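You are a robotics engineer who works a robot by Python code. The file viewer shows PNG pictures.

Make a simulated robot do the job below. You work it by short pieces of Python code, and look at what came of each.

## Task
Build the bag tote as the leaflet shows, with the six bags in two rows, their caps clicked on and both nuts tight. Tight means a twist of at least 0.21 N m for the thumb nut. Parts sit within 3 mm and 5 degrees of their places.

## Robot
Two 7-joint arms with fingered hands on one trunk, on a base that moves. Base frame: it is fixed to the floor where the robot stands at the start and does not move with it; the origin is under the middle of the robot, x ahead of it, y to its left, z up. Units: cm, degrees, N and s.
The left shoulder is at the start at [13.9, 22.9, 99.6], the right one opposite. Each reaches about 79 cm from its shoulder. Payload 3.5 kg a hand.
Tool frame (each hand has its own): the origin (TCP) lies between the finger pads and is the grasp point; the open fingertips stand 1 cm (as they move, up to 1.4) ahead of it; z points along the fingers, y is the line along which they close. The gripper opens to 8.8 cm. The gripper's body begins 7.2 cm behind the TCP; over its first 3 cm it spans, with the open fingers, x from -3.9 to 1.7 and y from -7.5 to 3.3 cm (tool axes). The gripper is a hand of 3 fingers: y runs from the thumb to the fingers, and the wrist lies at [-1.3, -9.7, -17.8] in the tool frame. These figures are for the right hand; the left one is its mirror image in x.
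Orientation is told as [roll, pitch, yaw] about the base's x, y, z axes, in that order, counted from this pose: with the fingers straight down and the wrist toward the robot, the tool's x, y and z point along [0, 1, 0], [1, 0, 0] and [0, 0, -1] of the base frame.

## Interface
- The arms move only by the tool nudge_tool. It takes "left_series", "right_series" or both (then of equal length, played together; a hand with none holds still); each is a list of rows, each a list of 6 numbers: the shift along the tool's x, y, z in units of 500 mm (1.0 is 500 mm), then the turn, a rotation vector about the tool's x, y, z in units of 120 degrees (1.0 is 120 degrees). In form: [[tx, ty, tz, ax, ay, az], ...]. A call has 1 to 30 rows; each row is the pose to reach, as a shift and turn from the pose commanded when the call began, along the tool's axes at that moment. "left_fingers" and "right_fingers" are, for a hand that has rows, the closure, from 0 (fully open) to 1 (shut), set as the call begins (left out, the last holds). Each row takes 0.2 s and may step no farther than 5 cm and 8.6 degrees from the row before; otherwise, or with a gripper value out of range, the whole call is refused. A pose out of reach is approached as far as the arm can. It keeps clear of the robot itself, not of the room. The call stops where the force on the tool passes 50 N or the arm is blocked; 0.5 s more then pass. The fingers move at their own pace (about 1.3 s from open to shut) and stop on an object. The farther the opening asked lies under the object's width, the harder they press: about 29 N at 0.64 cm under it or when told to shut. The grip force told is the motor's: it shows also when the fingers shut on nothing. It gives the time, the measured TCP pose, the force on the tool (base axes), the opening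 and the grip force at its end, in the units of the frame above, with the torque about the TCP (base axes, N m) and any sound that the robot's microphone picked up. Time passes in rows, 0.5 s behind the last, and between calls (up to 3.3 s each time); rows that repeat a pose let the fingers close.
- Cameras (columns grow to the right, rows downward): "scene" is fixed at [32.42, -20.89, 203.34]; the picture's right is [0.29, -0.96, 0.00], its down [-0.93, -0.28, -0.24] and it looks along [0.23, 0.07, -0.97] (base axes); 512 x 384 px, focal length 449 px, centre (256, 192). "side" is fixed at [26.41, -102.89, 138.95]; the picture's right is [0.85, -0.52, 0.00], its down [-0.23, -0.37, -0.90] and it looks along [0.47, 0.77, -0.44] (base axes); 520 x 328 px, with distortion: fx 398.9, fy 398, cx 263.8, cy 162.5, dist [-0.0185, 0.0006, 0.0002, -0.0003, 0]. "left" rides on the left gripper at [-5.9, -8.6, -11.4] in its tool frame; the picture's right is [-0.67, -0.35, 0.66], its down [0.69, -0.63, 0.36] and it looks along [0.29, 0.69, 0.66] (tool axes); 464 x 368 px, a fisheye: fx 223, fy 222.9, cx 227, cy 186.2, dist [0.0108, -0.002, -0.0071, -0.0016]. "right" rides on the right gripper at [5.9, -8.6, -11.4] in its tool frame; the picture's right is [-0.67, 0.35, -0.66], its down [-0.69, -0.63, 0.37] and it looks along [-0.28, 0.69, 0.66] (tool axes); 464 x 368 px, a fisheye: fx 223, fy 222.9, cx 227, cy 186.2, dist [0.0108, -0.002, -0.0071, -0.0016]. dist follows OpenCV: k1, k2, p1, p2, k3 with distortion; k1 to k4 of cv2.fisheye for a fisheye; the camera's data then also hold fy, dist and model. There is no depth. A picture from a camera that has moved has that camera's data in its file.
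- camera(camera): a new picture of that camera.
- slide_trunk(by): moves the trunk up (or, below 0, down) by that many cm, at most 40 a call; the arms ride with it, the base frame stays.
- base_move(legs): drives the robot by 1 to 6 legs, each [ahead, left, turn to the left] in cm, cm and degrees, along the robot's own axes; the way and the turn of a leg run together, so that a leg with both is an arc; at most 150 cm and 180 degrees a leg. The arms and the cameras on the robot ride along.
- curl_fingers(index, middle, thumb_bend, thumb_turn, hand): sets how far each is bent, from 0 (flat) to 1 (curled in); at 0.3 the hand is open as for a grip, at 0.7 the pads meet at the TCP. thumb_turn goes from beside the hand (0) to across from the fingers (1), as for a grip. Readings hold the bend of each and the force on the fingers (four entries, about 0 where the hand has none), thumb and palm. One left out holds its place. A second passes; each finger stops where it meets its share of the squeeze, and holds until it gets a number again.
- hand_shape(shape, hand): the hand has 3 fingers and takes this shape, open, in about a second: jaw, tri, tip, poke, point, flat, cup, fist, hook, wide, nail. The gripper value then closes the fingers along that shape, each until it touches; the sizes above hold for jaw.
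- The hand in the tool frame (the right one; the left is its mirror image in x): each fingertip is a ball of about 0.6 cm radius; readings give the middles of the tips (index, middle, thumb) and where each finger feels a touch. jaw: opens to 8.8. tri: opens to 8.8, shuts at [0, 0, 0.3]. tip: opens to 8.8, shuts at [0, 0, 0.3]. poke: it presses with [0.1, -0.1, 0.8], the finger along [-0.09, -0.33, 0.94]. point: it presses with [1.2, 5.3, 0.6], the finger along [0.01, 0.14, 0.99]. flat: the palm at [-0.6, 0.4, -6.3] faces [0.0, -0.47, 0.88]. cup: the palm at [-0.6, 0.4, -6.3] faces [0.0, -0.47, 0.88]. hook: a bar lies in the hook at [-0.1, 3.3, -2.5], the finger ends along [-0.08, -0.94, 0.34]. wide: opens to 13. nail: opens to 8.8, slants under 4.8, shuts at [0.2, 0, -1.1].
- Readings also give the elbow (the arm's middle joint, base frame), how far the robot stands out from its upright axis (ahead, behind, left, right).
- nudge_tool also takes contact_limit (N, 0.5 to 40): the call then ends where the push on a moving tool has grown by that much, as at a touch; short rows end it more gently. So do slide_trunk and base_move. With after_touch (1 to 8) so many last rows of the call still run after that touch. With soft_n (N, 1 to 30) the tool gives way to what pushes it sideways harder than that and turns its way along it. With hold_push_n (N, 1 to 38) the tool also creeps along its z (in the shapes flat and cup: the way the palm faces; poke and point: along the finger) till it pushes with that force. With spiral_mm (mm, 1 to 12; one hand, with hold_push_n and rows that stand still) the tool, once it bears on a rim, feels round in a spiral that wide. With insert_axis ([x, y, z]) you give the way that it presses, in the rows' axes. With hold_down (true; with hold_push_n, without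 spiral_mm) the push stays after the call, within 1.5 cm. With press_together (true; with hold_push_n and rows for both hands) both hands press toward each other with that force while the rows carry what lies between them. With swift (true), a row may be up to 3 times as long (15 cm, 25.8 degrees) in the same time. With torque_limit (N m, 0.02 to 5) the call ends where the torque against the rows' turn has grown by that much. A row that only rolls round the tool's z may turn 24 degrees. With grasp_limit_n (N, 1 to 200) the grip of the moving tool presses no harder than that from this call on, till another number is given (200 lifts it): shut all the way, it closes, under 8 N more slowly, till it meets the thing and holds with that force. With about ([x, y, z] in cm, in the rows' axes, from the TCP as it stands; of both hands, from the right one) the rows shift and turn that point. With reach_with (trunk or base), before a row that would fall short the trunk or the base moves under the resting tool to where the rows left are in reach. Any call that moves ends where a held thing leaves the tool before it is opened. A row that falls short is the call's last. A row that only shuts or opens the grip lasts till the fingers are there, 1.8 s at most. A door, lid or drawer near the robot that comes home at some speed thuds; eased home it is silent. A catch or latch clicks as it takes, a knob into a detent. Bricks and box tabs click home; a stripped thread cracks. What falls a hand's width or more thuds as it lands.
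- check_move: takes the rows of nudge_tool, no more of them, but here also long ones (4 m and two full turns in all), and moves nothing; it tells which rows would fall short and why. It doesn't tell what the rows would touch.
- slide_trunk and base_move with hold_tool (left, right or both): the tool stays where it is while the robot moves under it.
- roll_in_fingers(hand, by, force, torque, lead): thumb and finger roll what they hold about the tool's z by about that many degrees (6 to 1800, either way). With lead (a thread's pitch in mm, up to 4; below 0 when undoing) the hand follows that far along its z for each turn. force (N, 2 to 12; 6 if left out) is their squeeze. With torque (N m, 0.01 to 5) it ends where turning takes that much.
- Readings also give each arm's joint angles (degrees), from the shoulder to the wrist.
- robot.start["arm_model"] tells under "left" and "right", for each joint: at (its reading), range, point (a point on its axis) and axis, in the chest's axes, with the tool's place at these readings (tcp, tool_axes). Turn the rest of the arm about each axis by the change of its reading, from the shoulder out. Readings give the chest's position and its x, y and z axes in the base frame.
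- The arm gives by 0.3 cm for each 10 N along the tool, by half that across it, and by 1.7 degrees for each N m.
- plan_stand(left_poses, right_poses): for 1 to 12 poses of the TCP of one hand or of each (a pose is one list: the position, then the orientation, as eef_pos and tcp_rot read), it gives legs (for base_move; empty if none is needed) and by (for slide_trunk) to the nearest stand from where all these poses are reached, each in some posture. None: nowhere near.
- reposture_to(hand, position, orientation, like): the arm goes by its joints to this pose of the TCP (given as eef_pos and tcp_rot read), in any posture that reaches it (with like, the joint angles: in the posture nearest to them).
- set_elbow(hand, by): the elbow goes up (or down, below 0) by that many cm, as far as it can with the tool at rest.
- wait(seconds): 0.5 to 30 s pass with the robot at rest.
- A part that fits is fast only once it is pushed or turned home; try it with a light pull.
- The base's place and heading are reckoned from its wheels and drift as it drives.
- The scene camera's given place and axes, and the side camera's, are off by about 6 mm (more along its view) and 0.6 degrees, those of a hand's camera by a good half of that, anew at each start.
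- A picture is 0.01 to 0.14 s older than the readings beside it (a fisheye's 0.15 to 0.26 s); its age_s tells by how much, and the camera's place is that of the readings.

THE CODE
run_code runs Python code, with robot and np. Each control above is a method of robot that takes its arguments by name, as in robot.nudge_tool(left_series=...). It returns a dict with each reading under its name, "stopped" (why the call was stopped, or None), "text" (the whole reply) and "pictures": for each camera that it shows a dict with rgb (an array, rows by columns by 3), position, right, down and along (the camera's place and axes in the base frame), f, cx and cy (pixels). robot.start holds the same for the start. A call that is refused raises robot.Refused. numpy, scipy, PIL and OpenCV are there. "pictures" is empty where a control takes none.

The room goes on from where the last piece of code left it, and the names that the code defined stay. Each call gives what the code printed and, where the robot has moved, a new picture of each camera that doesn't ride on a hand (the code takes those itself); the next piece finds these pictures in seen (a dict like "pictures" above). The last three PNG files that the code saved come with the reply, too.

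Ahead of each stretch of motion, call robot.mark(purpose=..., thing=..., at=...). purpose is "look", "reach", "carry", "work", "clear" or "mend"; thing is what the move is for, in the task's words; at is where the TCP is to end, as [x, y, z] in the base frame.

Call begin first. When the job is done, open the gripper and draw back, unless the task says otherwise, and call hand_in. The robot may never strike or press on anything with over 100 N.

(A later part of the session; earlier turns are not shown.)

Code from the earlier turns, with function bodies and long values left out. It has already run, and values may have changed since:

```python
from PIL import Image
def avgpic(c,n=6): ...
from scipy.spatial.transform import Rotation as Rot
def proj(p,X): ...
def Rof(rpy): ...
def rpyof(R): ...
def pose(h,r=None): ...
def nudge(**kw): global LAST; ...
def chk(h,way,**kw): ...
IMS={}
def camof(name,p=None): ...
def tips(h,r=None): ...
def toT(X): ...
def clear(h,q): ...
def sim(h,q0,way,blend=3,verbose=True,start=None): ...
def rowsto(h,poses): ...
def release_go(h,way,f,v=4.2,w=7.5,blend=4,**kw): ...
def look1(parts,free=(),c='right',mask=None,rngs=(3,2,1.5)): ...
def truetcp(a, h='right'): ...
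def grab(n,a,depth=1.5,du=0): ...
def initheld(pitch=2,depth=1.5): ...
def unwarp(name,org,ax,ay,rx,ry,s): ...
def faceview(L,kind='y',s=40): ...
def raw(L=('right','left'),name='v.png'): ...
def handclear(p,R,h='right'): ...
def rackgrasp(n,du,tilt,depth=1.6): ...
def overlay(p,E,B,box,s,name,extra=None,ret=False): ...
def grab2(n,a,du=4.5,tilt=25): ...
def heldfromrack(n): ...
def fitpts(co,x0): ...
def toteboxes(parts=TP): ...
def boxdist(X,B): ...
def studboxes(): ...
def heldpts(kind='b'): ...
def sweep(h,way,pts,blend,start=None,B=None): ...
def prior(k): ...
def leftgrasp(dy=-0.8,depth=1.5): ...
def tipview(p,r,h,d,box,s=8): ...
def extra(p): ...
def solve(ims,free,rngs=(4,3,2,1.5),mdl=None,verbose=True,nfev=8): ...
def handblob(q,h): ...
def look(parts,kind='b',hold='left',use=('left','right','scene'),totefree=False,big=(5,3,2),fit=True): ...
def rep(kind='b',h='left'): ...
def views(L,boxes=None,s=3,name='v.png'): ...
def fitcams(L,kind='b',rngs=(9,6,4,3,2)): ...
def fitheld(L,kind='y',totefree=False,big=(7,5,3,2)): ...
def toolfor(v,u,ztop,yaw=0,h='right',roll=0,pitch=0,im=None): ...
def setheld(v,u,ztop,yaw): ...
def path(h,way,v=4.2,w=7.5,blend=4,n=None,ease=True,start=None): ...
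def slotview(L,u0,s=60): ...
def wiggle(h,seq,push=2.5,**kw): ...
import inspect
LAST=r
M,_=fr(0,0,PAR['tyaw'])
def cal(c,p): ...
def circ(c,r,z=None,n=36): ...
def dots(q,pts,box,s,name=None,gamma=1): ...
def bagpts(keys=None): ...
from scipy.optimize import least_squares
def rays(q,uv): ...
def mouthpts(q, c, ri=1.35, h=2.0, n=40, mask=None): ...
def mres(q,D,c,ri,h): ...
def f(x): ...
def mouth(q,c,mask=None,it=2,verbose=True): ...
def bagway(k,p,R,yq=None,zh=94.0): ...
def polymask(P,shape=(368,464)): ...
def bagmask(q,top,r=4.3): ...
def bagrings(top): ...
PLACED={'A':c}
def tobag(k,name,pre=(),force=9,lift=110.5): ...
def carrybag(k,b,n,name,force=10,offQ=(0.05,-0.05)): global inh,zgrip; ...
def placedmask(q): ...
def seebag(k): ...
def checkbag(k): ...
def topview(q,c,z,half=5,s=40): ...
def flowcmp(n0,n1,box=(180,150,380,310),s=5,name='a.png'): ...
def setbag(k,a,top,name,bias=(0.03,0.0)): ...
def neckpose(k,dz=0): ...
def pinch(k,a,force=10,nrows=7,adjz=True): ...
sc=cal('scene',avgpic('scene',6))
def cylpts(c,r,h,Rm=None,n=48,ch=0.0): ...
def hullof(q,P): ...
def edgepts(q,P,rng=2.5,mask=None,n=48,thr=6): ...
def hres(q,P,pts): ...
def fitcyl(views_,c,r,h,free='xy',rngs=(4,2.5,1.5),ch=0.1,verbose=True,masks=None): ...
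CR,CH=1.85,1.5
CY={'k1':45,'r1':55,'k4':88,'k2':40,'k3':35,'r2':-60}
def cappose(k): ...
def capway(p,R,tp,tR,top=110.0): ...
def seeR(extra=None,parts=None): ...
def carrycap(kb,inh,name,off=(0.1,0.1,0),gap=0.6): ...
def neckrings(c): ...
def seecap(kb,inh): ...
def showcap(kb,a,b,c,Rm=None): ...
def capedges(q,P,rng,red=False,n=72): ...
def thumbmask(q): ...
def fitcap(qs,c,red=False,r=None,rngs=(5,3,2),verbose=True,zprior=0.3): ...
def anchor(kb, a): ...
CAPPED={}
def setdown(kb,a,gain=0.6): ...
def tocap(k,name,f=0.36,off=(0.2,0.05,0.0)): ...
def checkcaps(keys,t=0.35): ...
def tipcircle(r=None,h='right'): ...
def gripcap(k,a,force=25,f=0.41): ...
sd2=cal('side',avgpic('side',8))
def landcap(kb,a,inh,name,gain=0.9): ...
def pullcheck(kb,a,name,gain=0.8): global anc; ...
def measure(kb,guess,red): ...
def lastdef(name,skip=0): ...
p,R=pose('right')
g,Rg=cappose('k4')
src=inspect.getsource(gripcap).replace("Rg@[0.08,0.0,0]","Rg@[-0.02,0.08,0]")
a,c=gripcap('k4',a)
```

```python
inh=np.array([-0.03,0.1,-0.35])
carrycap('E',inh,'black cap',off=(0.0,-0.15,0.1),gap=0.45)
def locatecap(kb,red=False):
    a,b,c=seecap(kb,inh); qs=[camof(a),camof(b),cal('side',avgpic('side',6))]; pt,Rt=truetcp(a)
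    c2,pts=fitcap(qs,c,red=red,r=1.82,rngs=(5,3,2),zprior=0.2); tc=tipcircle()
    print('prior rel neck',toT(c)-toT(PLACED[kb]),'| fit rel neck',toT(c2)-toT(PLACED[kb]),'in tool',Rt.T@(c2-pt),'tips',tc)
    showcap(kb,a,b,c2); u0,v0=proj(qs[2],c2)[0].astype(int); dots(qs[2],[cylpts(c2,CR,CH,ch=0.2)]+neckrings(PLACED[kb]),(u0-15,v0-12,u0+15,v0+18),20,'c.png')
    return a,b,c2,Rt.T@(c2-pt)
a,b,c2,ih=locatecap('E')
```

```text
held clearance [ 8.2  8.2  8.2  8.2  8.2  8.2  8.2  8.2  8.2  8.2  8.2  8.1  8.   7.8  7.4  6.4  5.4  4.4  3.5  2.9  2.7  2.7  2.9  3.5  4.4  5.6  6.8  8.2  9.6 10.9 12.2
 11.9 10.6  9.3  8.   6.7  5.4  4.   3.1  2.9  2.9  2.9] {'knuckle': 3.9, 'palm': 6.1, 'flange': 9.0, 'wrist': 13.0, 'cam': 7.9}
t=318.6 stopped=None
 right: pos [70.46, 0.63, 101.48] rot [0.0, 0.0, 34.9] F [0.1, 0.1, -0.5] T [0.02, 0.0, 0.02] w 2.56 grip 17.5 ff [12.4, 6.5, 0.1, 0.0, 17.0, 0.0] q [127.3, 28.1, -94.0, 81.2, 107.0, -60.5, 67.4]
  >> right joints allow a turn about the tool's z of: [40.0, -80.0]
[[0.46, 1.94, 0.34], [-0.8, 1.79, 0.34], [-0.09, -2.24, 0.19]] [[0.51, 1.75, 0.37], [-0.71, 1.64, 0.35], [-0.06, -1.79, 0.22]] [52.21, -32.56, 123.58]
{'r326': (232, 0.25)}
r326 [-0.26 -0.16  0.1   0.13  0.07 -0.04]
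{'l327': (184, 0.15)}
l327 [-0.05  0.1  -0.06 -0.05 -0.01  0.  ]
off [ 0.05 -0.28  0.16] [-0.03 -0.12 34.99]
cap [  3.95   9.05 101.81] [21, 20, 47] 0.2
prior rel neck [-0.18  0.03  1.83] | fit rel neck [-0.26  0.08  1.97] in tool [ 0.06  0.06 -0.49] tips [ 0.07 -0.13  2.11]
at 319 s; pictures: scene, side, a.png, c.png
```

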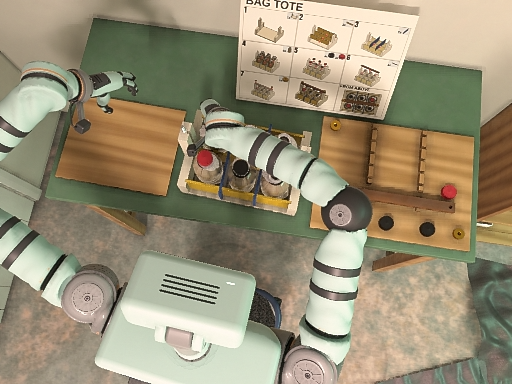

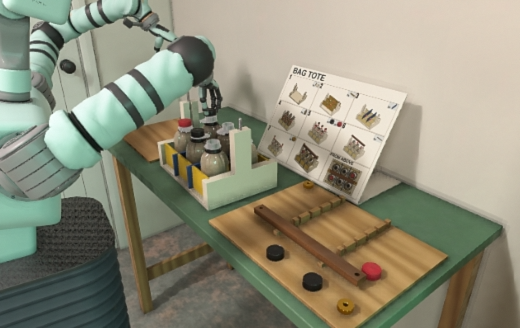

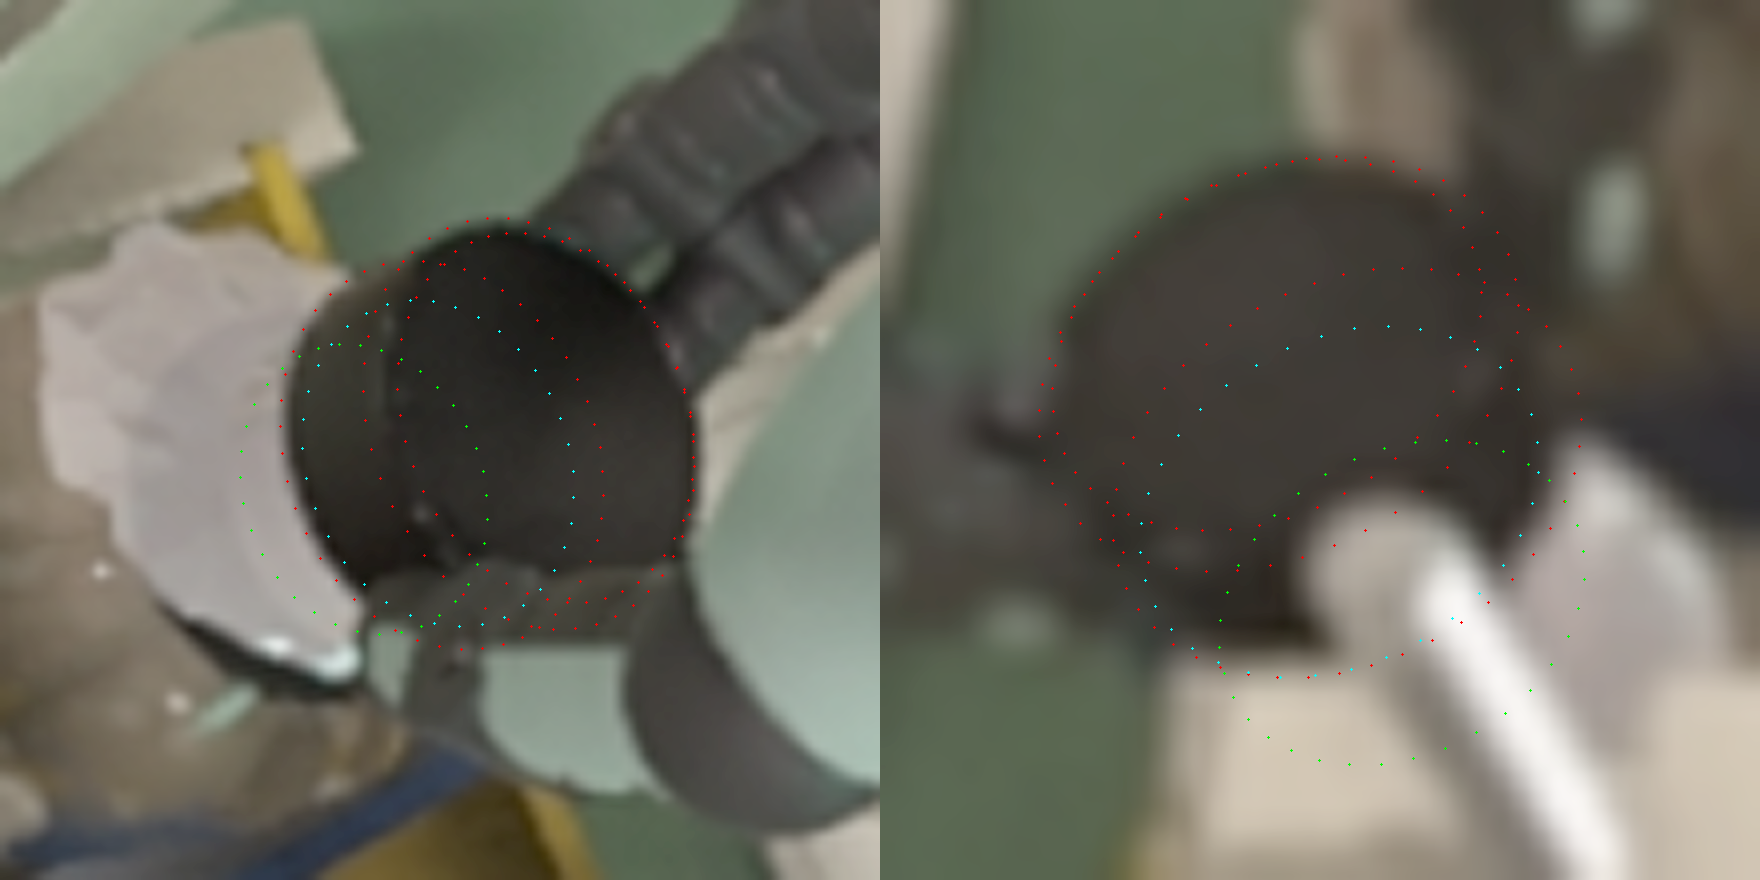

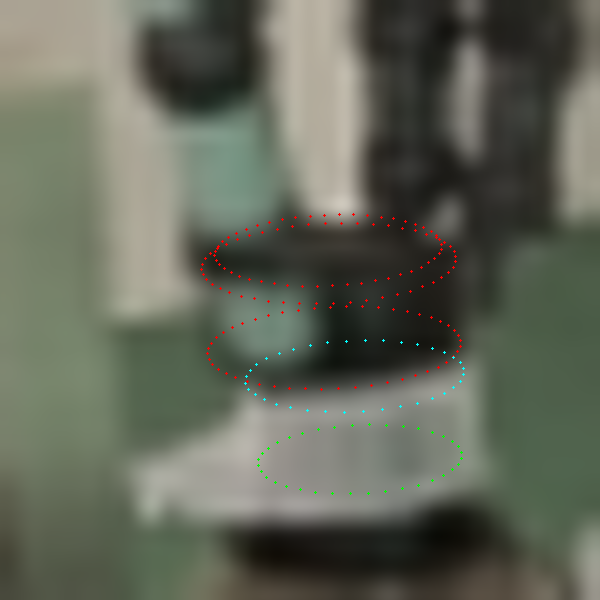

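```python
def landcap(kb,a,inh,name,gain=0.85):
    pt,Rt=truetcp(a); p,R=pose('right'); c=pt+Rt@inh; d=PLACED[kb]-c; gap=-d[2]-CH; d[2]=0
    tR=Rof([0,0,rpyof(Rt)[2]])@Rt.T@R; tp=p+d*gain
    robot.mark(purpose='work',thing=name,at=list(tp-[0,0,gap+1.15]))
    r=nudge(right_series=rowsto('right',[(tp-[0,0,x],tR) for x in np.arange(0.0,gap+1.4,0.2)]),contact_limit=4)
inh=np.array([0.04,0.08,-0.45])
landcap('E',a,inh,'black cap'); a,b,c2,ih=locatecap('E')
```

```text
t=320.4 stopped=stopped in row 6 (right hand): the force on the tool changed by as much as was asked; the commanded pose now lies on the row's line, as far along as the tool got
 right: pos [70.58, 0.66, 101.04] rot [0.0, -0.2, 35.0] F [-0.1, -0.3, 1.6] T [0.02, 0.0, -0.01] w 2.42 grip 23.5 ff [15.5, 8.2, 0.0, 0.0, 21.6, 0.0] q [126.6, 27.8, -94.1, 81.0, 106.2, -60.1, 67.4]
  >> right joints allow a turn about the tool's z of: [40.0, -80.0] | stopped in row 6 (right hand): the force on the tool changed by as much as was asked; the commanded pose now lies on the row's line, as far along as the tool got
{'r328': (227, 0.22)}
r328 [-0.14  0.03 -0.05  0.05  0.11  0.01]
{'l329': (191, 0.16)}
l329 [-0.04  0.08 -0.01 -0.06  0.01  0.02]
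off [ 0.11 -0.01  0.05] [-0.05 -0.32 34.99]
cap [  4.19   8.91 101.35] [24, 15, 43] 0.17
prior rel neck [-0.19 -0.16  1.6 ] | fit rel neck [-0.03 -0.06  1.51] in tool [ 0.04  0.27 -0.36] tips [ 0.05 -0.11  2.13]
at 320 s; pictures: scene, side, a.png, c.png
```

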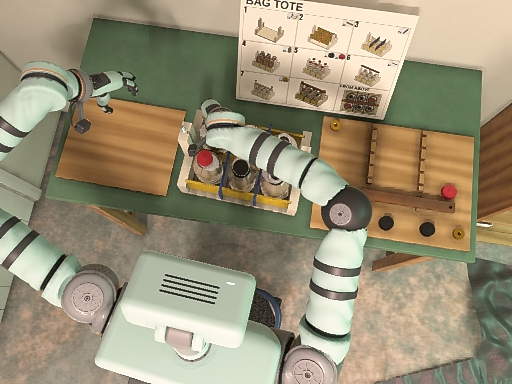

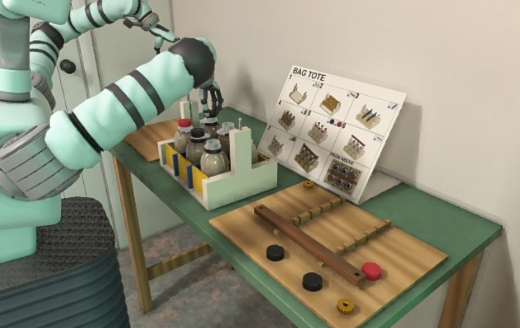

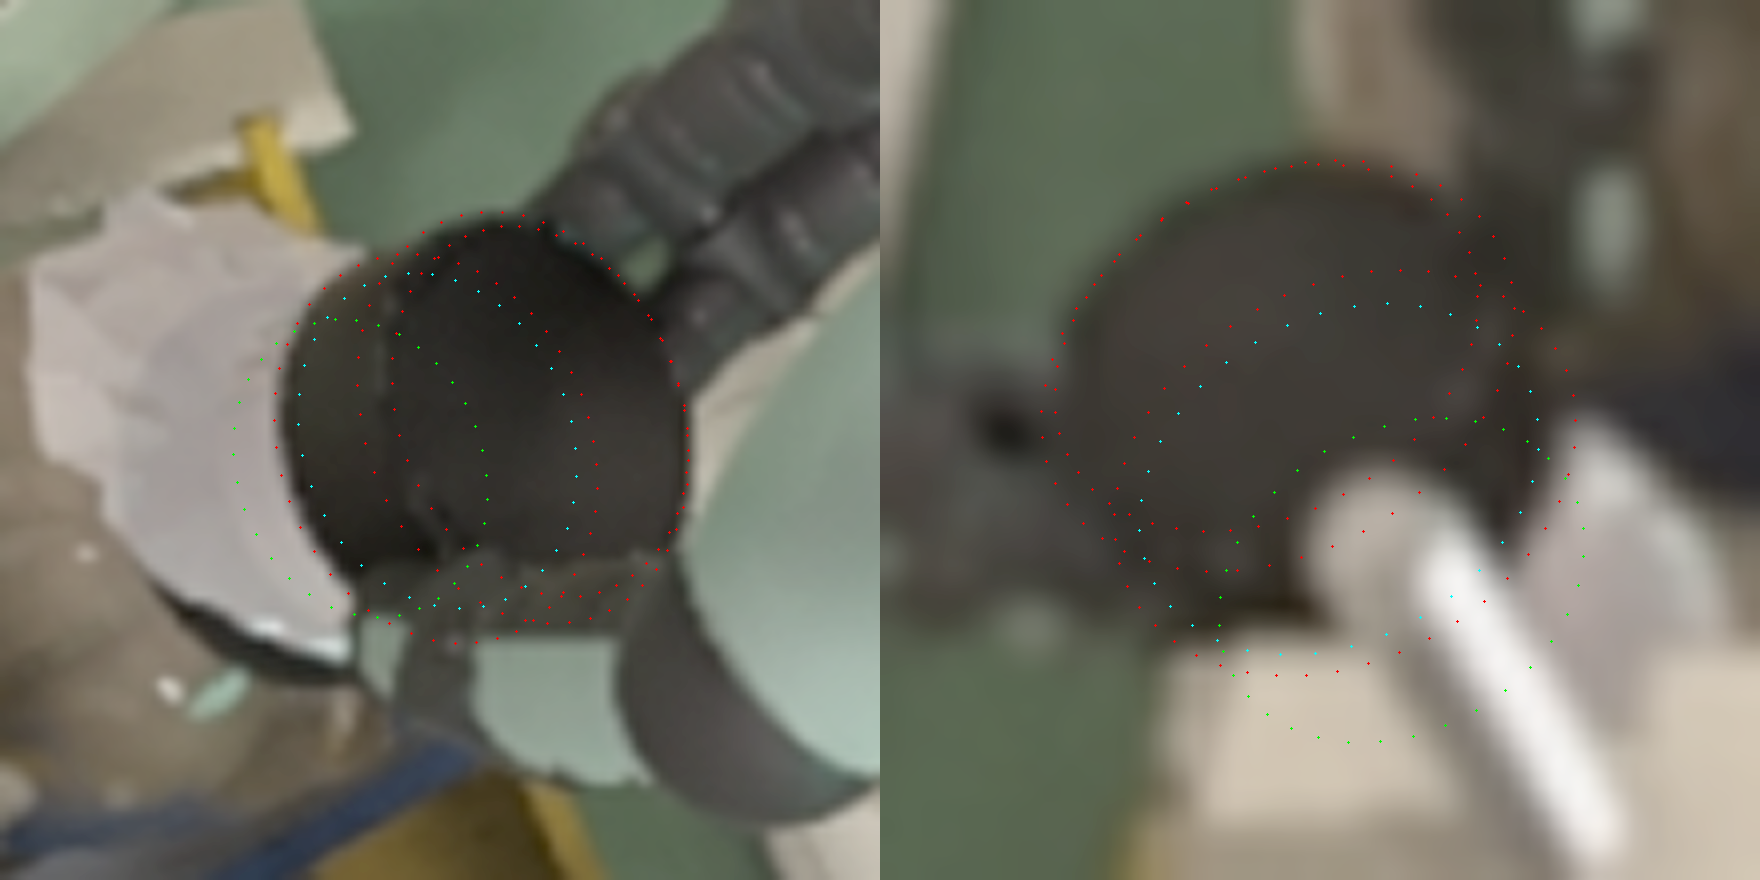

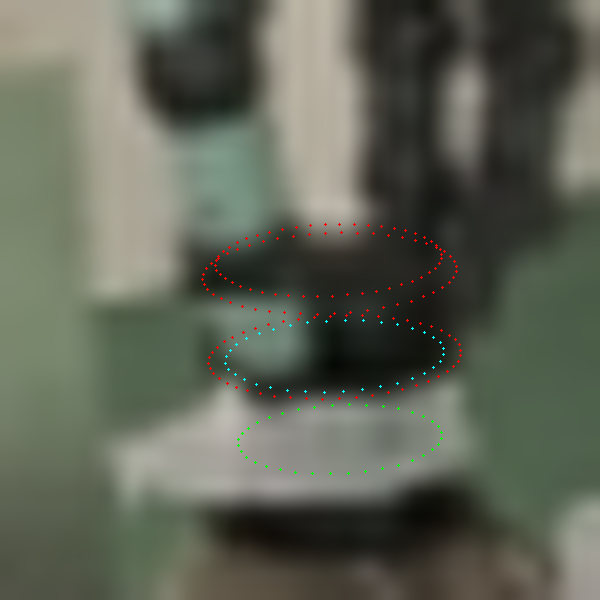

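```python
def presscap(kb,red=False,n=6,push=30):
    global inh
    p1=pose('right')[0]
    r=nudge(right_series=[[0]*6]*n,hold_push_n=push)
    print('went',pose('right')[0]-p1,r['right_fingertips'])
    pt,Rt=truetcp(seeR()); inh=Rt.T@(PLACED[kb]+[0,0,0.35]-pt)
    return locatecap(kb,red)
a,b,c2,ih=presscap('E')
```

```text
t=322.1 stopped=None
 right: pos [70.64, 0.65, 98.99] rot [-0.1, -0.2, 34.8] F [-0.3, -2.0, 8.1] T [0.07, -0.01, -0.07] w 2.1 grip 24.6 ff [15.0, 0.0, 0.0, 0.0, 16.0, 0.0] q [125.0, 27.4, -95.2, 82.2, 102.5, -58.1, 69.5]
  >> right joints allow a turn about the tool's z of: [40.0, -80.0]
went [ 0.06 -0.01 -2.05] [[0.53, 1.6, 0.28], [-0.85, 0.93, -0.12], [-0.13, -1.15, 0.01]]
{'r330': (214, 0.23)}
r330 [ 0.03  0.09 -0.27  0.12  0.26 -0.05]
{'r331': (216, 0.24)}
r331 [ 0.03  0.09 -0.27  0.12  0.26 -0.04]
{'l332': (174, 0.19)}
l332 [ 0.02  0.15 -0.28 -0.03  0.    0.06]
off [ 0.13  0.13 -0.21] [-0.25 -0.45 34.81]
cap [  4.45   8.93 100.27] [14, 5, 15] 0.28
prior rel neck [-0.   -0.    0.35] | fit rel neck [ 0.23 -0.04  0.43] in tool [ 0.07  0.57 -1.06] tips [0.36 0.19 1.42]
at 322 s; pictures: scene, side, a.png, c.png
```

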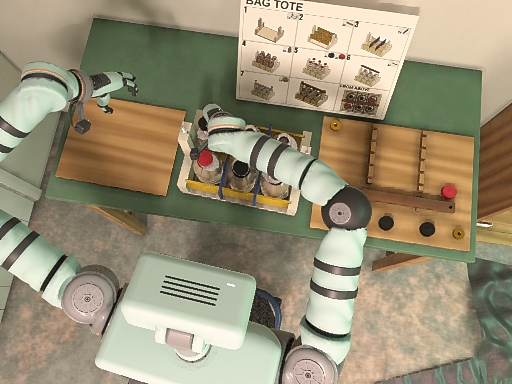

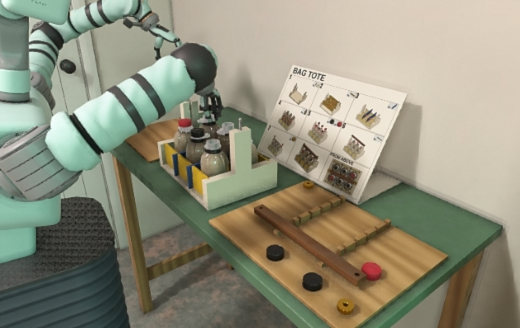

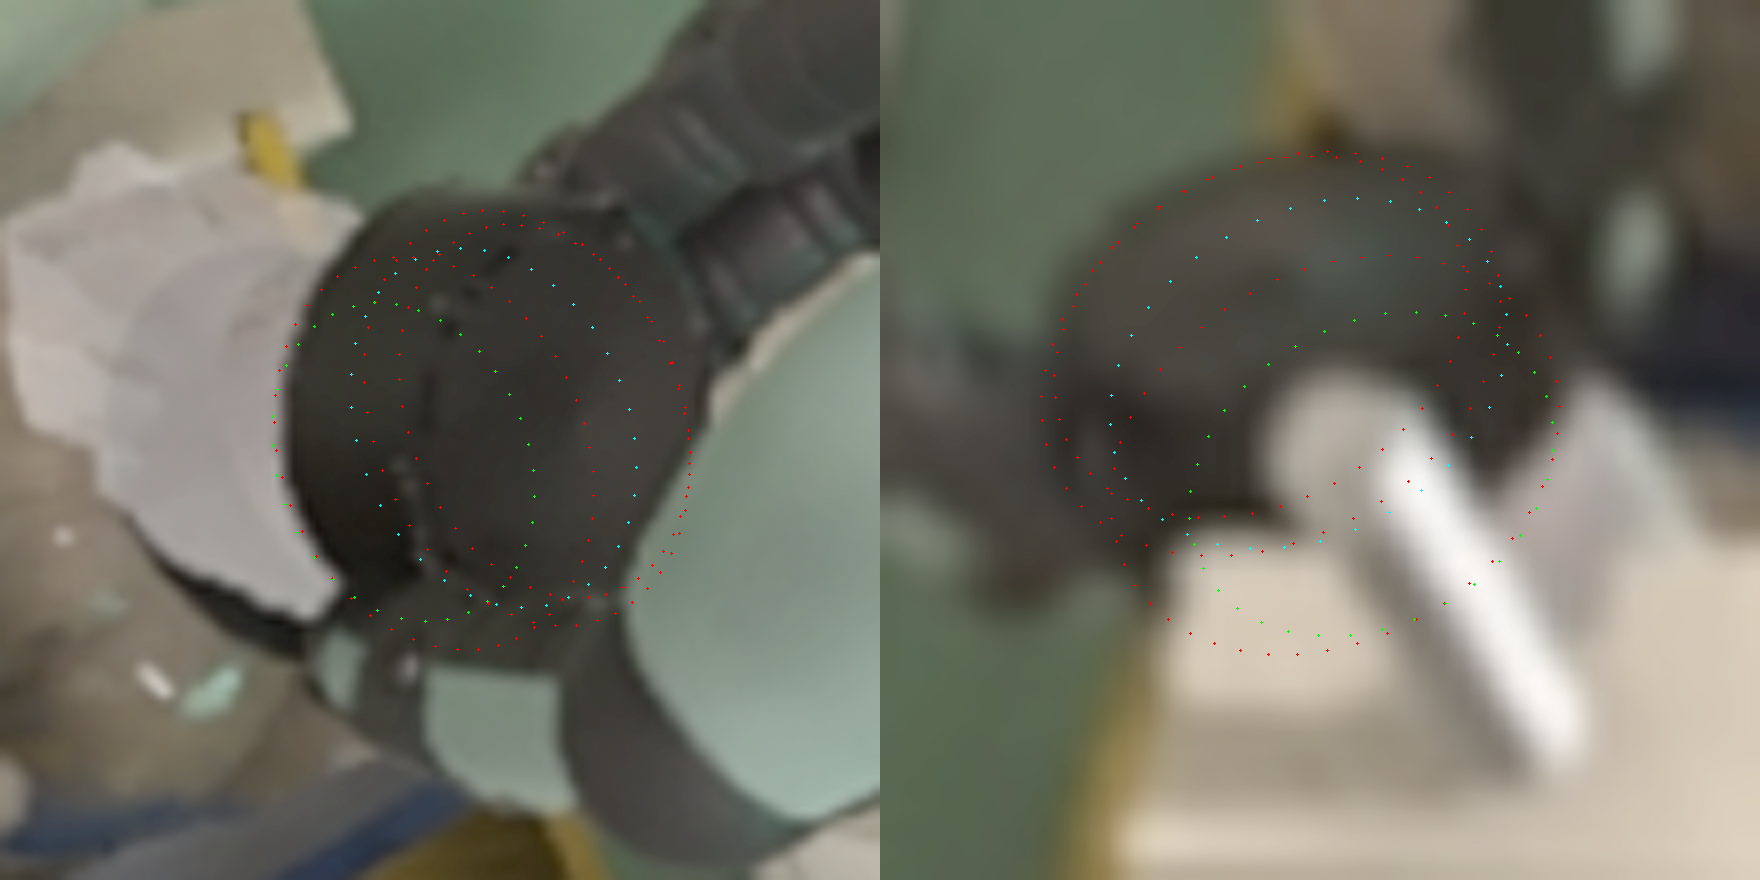

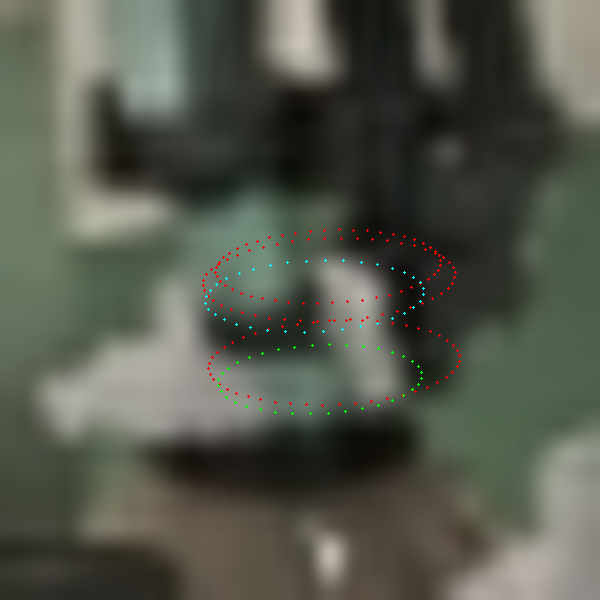

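```python
pr_=avgpic('right',8); pl_=avgpic('left',8); sd_=avgpic('side',10); sc_=avgpic('scene',8)
def crop(p,c,hw,s,cam,g=0.55):
    q=cal(cam,p); u0,v0=proj(q,c)[0].astype(int); u0=int(np.clip(u0,hw,q['rgb'].shape[1]-hw)); v0=int(np.clip(v0,hw,q['rgb'].shape[0]-hw))
    return dots(q,[],(u0-hw,v0-hw,u0+hw,v0+hw),s,gamma=g)
c=PLACED['E']+[0,0,0.5]
Image.fromarray(np.hstack([crop(pr_,c,60,8,'right'),crop(pl_,c,30,16,'left')])).save('a.png')
Image.fromarray(np.hstack([crop(sd_,c,20,20,'side'),crop(sc_,c,20,20,'scene')])).save('b.png')
print(LAST['right_touch'],LAST['right_fingertips'],toT(tips('right')))
```

```text
[[0.51, 1.41, 0.25], None, [0.0, -0.85, 0.04]] [[0.53, 1.6, 0.28], [-0.85, 0.93, -0.12], [-0.13, -1.15, 0.01]] [[ 5.25  9.98 98.71]
 [ 5.39  8.46 99.11]
 [ 3.23  8.   98.98]]
at 322 s; pictures: a.png, b.png
```

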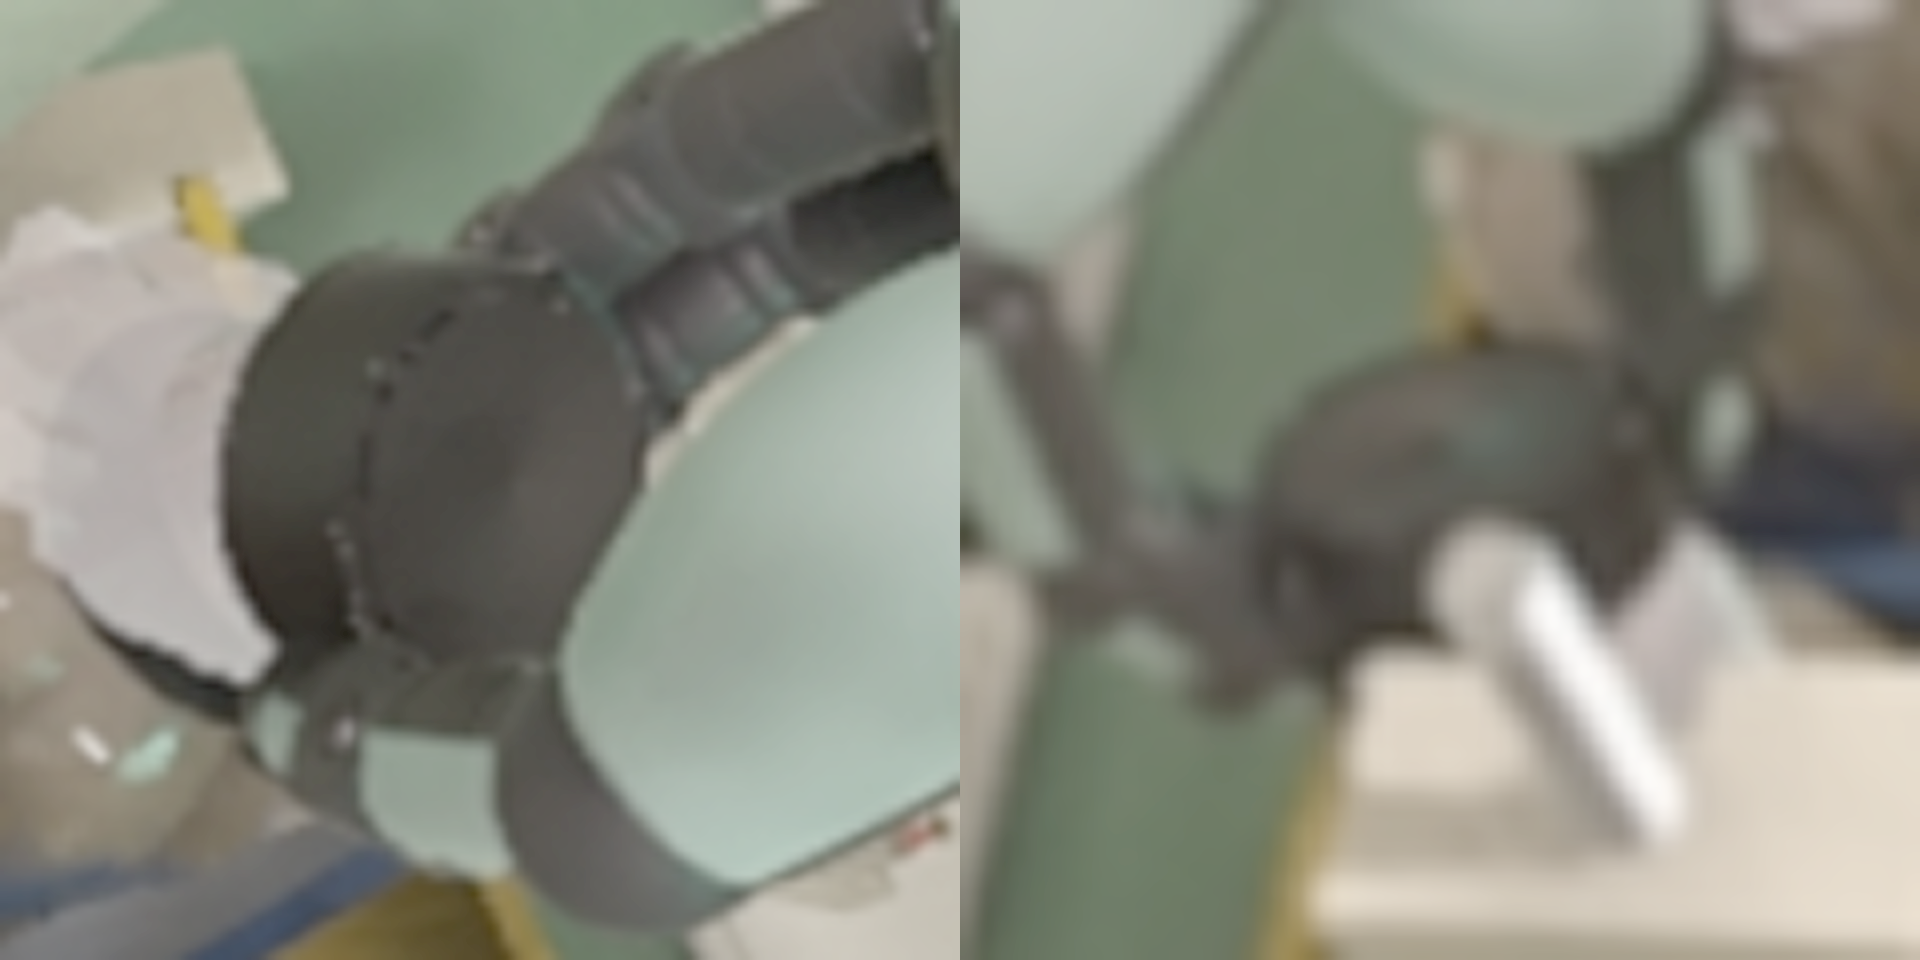

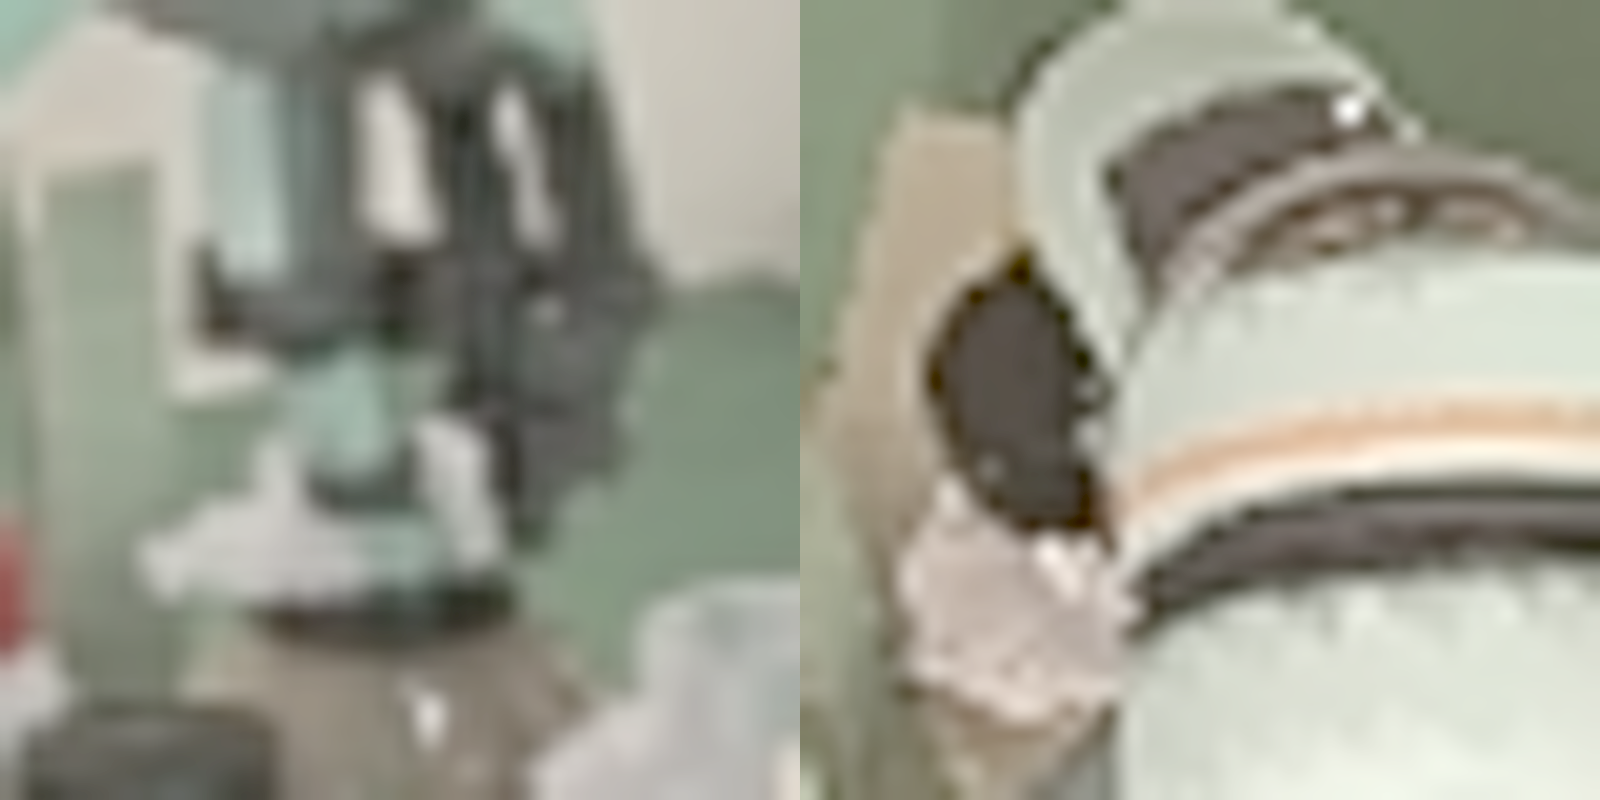

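```python
def cropmap(p,c,hw,s,cam,xoff=0):
    q=cal(cam,p); u0,v0=proj(q,c)[0].astype(int); u0=int(np.clip(u0,hw,q['rgb'].shape[1]-hw)); v0=int(np.clip(v0,hw,q['rgb'].shape[0]-hw))
    return lambda P:np.array([[(x-xoff)/s+u0-hw-0.5,y/s+v0-hw-0.5] for x,y in P])
mR=cropmap(pr_,c,60,8,'right'); mL=cropmap(pl_,c,30,16,'left',960); mS=cropmap(sc_,c,20,20,'scene',800)
qr,ql,qsn=camof(a),camof(b),cal('scene',sc_)
silR=mR([(380,252),(300,280),(245,360),(222,470),(235,570),(275,640),(460,255),(545,268),(620,370),(648,440)])
topR=mR([(450,315),(380,375),(362,470),(362,560),(390,630)])
silL=mL([(1480,345),(1350,375),(1275,450),(1250,540),(1660,540),(1620,615),(1580,345)])
silS=mS([(1015,258),(960,290),(928,370),(950,460),(1000,515),(1060,535)])
def capres(v):
    Rm=Rot.from_rotvec([v[3],v[4],0],degrees=True).as_matrix(); P=cylpts(v[:3],1.82,CH,Rm,ch=0.2)
    Ptop=v[:3]+circ([0,0,0],1.68,n=48)@Rm.T
    return np.concatenate([hres(qr,P,silR),hres(qr,Ptop,topR)*0.5,hres(ql,P,silL)*2,hres(qsn,P,silS)*2])
s=least_squares(capres,np.r_[PLACED['E']+[0,0,1.4],0,0],loss='soft_l1',diff_step=1e-4,x_scale=[.1,.1,.1,3,3]); v=s.x
Rm=Rot.from_rotvec([v[3],v[4],0],degrees=True).as_matrix()
print('top rel neck',toT(v[:3])-toT(PLACED['E']),'axis',M.T@Rm[:,2],'tilt',np.hypot(v[3],v[4]),'bottom centre',toT(v[:3]-Rm[:,2]*1.5)-toT(PLACED['E']),s.fun.round(1))
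showcap('E',a,b,v[:3],Rm)
pt,Rt=truetcp(a); print('in tool',Rt.T@(v[:3]-pt),'neck in tool',Rt.T@(PLACED['E']-pt))
flowcmp('r328',a,box=(110,170,270,300),s=7,name='b.png')
```

```text
top rel neck [-0.33 -0.15  1.2 ] axis [-0.06 -0.41  0.91] tilt 24.24190001038437 bottom centre [-0.25  0.46 -0.17] [-1.2  0.2 -0.  -0.4  0.   1.  -1.  -1.1 -1.2  0.9 -0.5  0.8  0.2  0.2 -0.  -0.1  0.4 -0.6  2.7 -1.8 -0.9  1.2 10.3 12.1 11.5  8.2  4.6  0.2]
in tool [ 0.26  0.03 -1.84] neck in tool [ 0.22  0.38 -0.63]
at 322 s; pictures: a.png, b.png
```

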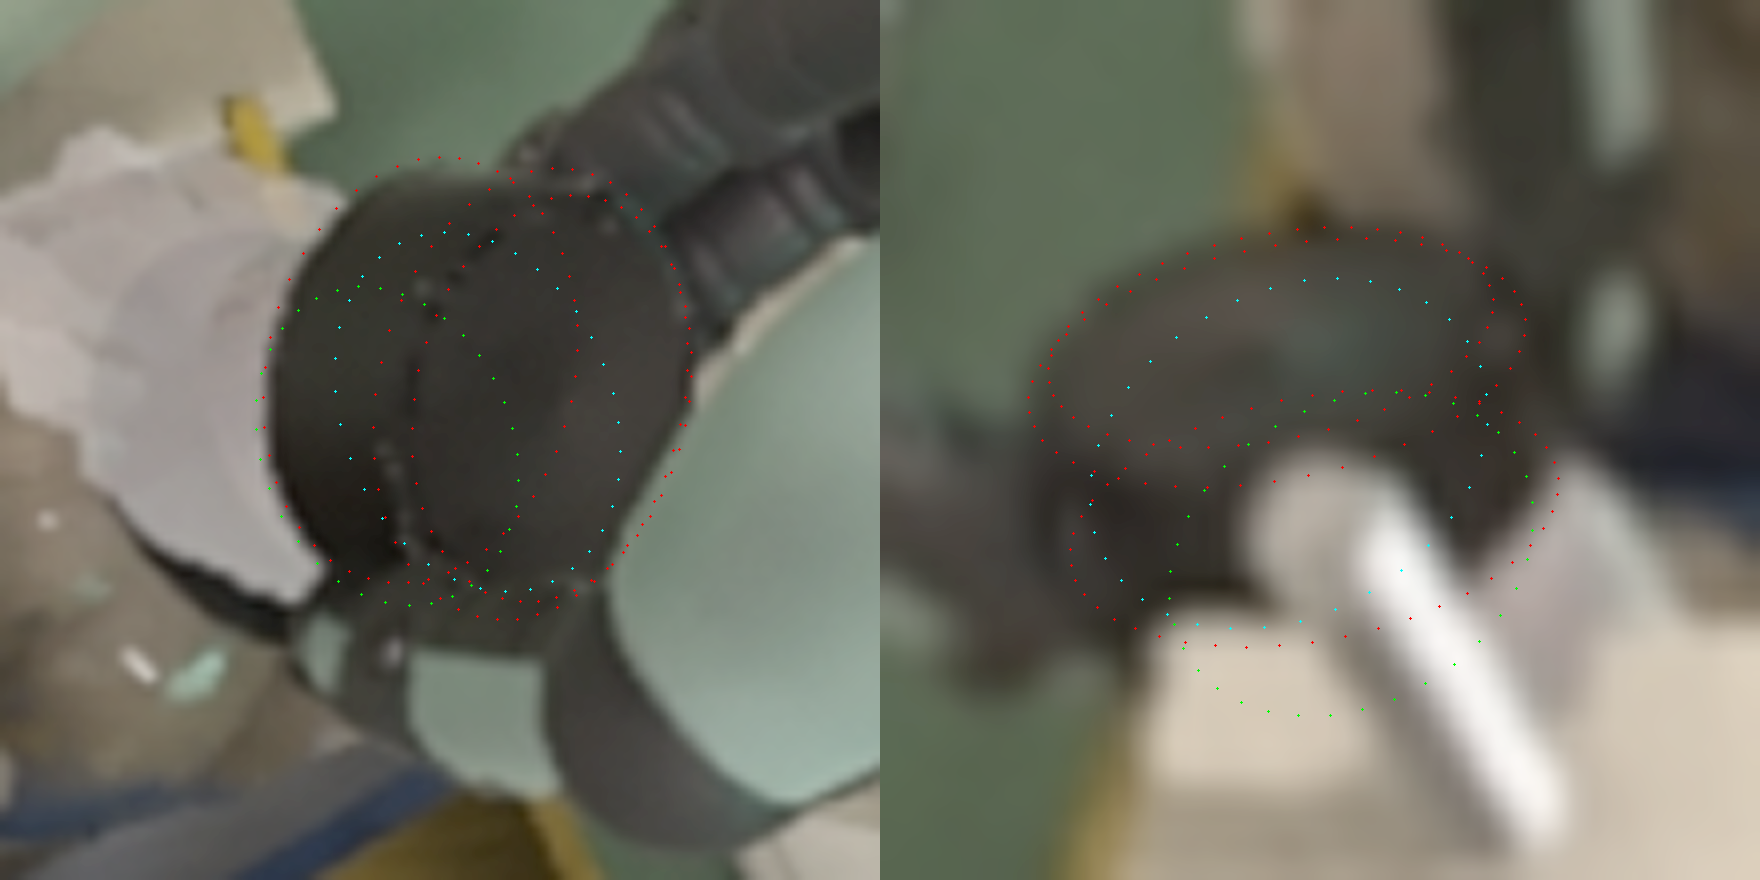

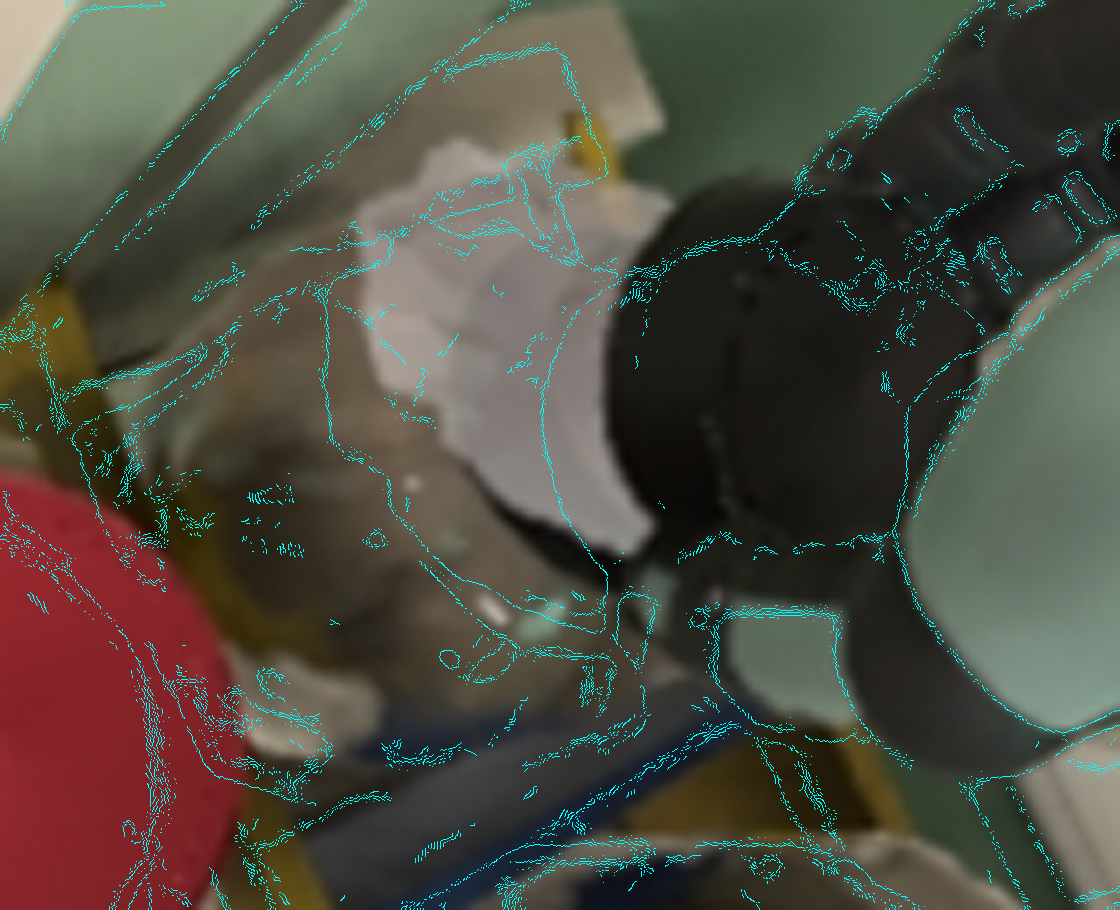

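```python
print({k:p.get('age_s') for k,p in (('r',pr_),('l',pl_),('sd',sd_),('sc',sc_))})
def cmp2(p0,p1,c,hw,s,cam,extra=()):
    q=cal(cam,p1); u0,v0=proj(q,c)[0].astype(int); box=(u0-hw,v0-hw,u0+hw,v0+hw)
    q0=dict(q); q0['rgb']=p0['rgb']
    return np.hstack([dots(q0,list(extra),box,s,gamma=0.7),dots(q,list(extra),box,s,gamma=0.7)])
ex=[circ(PLACED['E'],1.6),circ(PLACED['E'],2.1,97.5)]
Image.fromarray(cmp2(sc,sc_,c,24,18,'scene',ex)).save('a.png')
Image.fromarray(cmp2(sd2,sd_,c-[0,0,2],24,18,'side',ex)).save('b.png')
Image.fromarray(cmp2(IMS['l323']['p'],pl_,c,40,11,'left',ex)).save('c.png')
```

```text
{'r': 0.178, 'l': 0.237, 'sd': 0.111, 'sc': 0.124}
at 322 s; pictures: a.png, b.png, c.png
```

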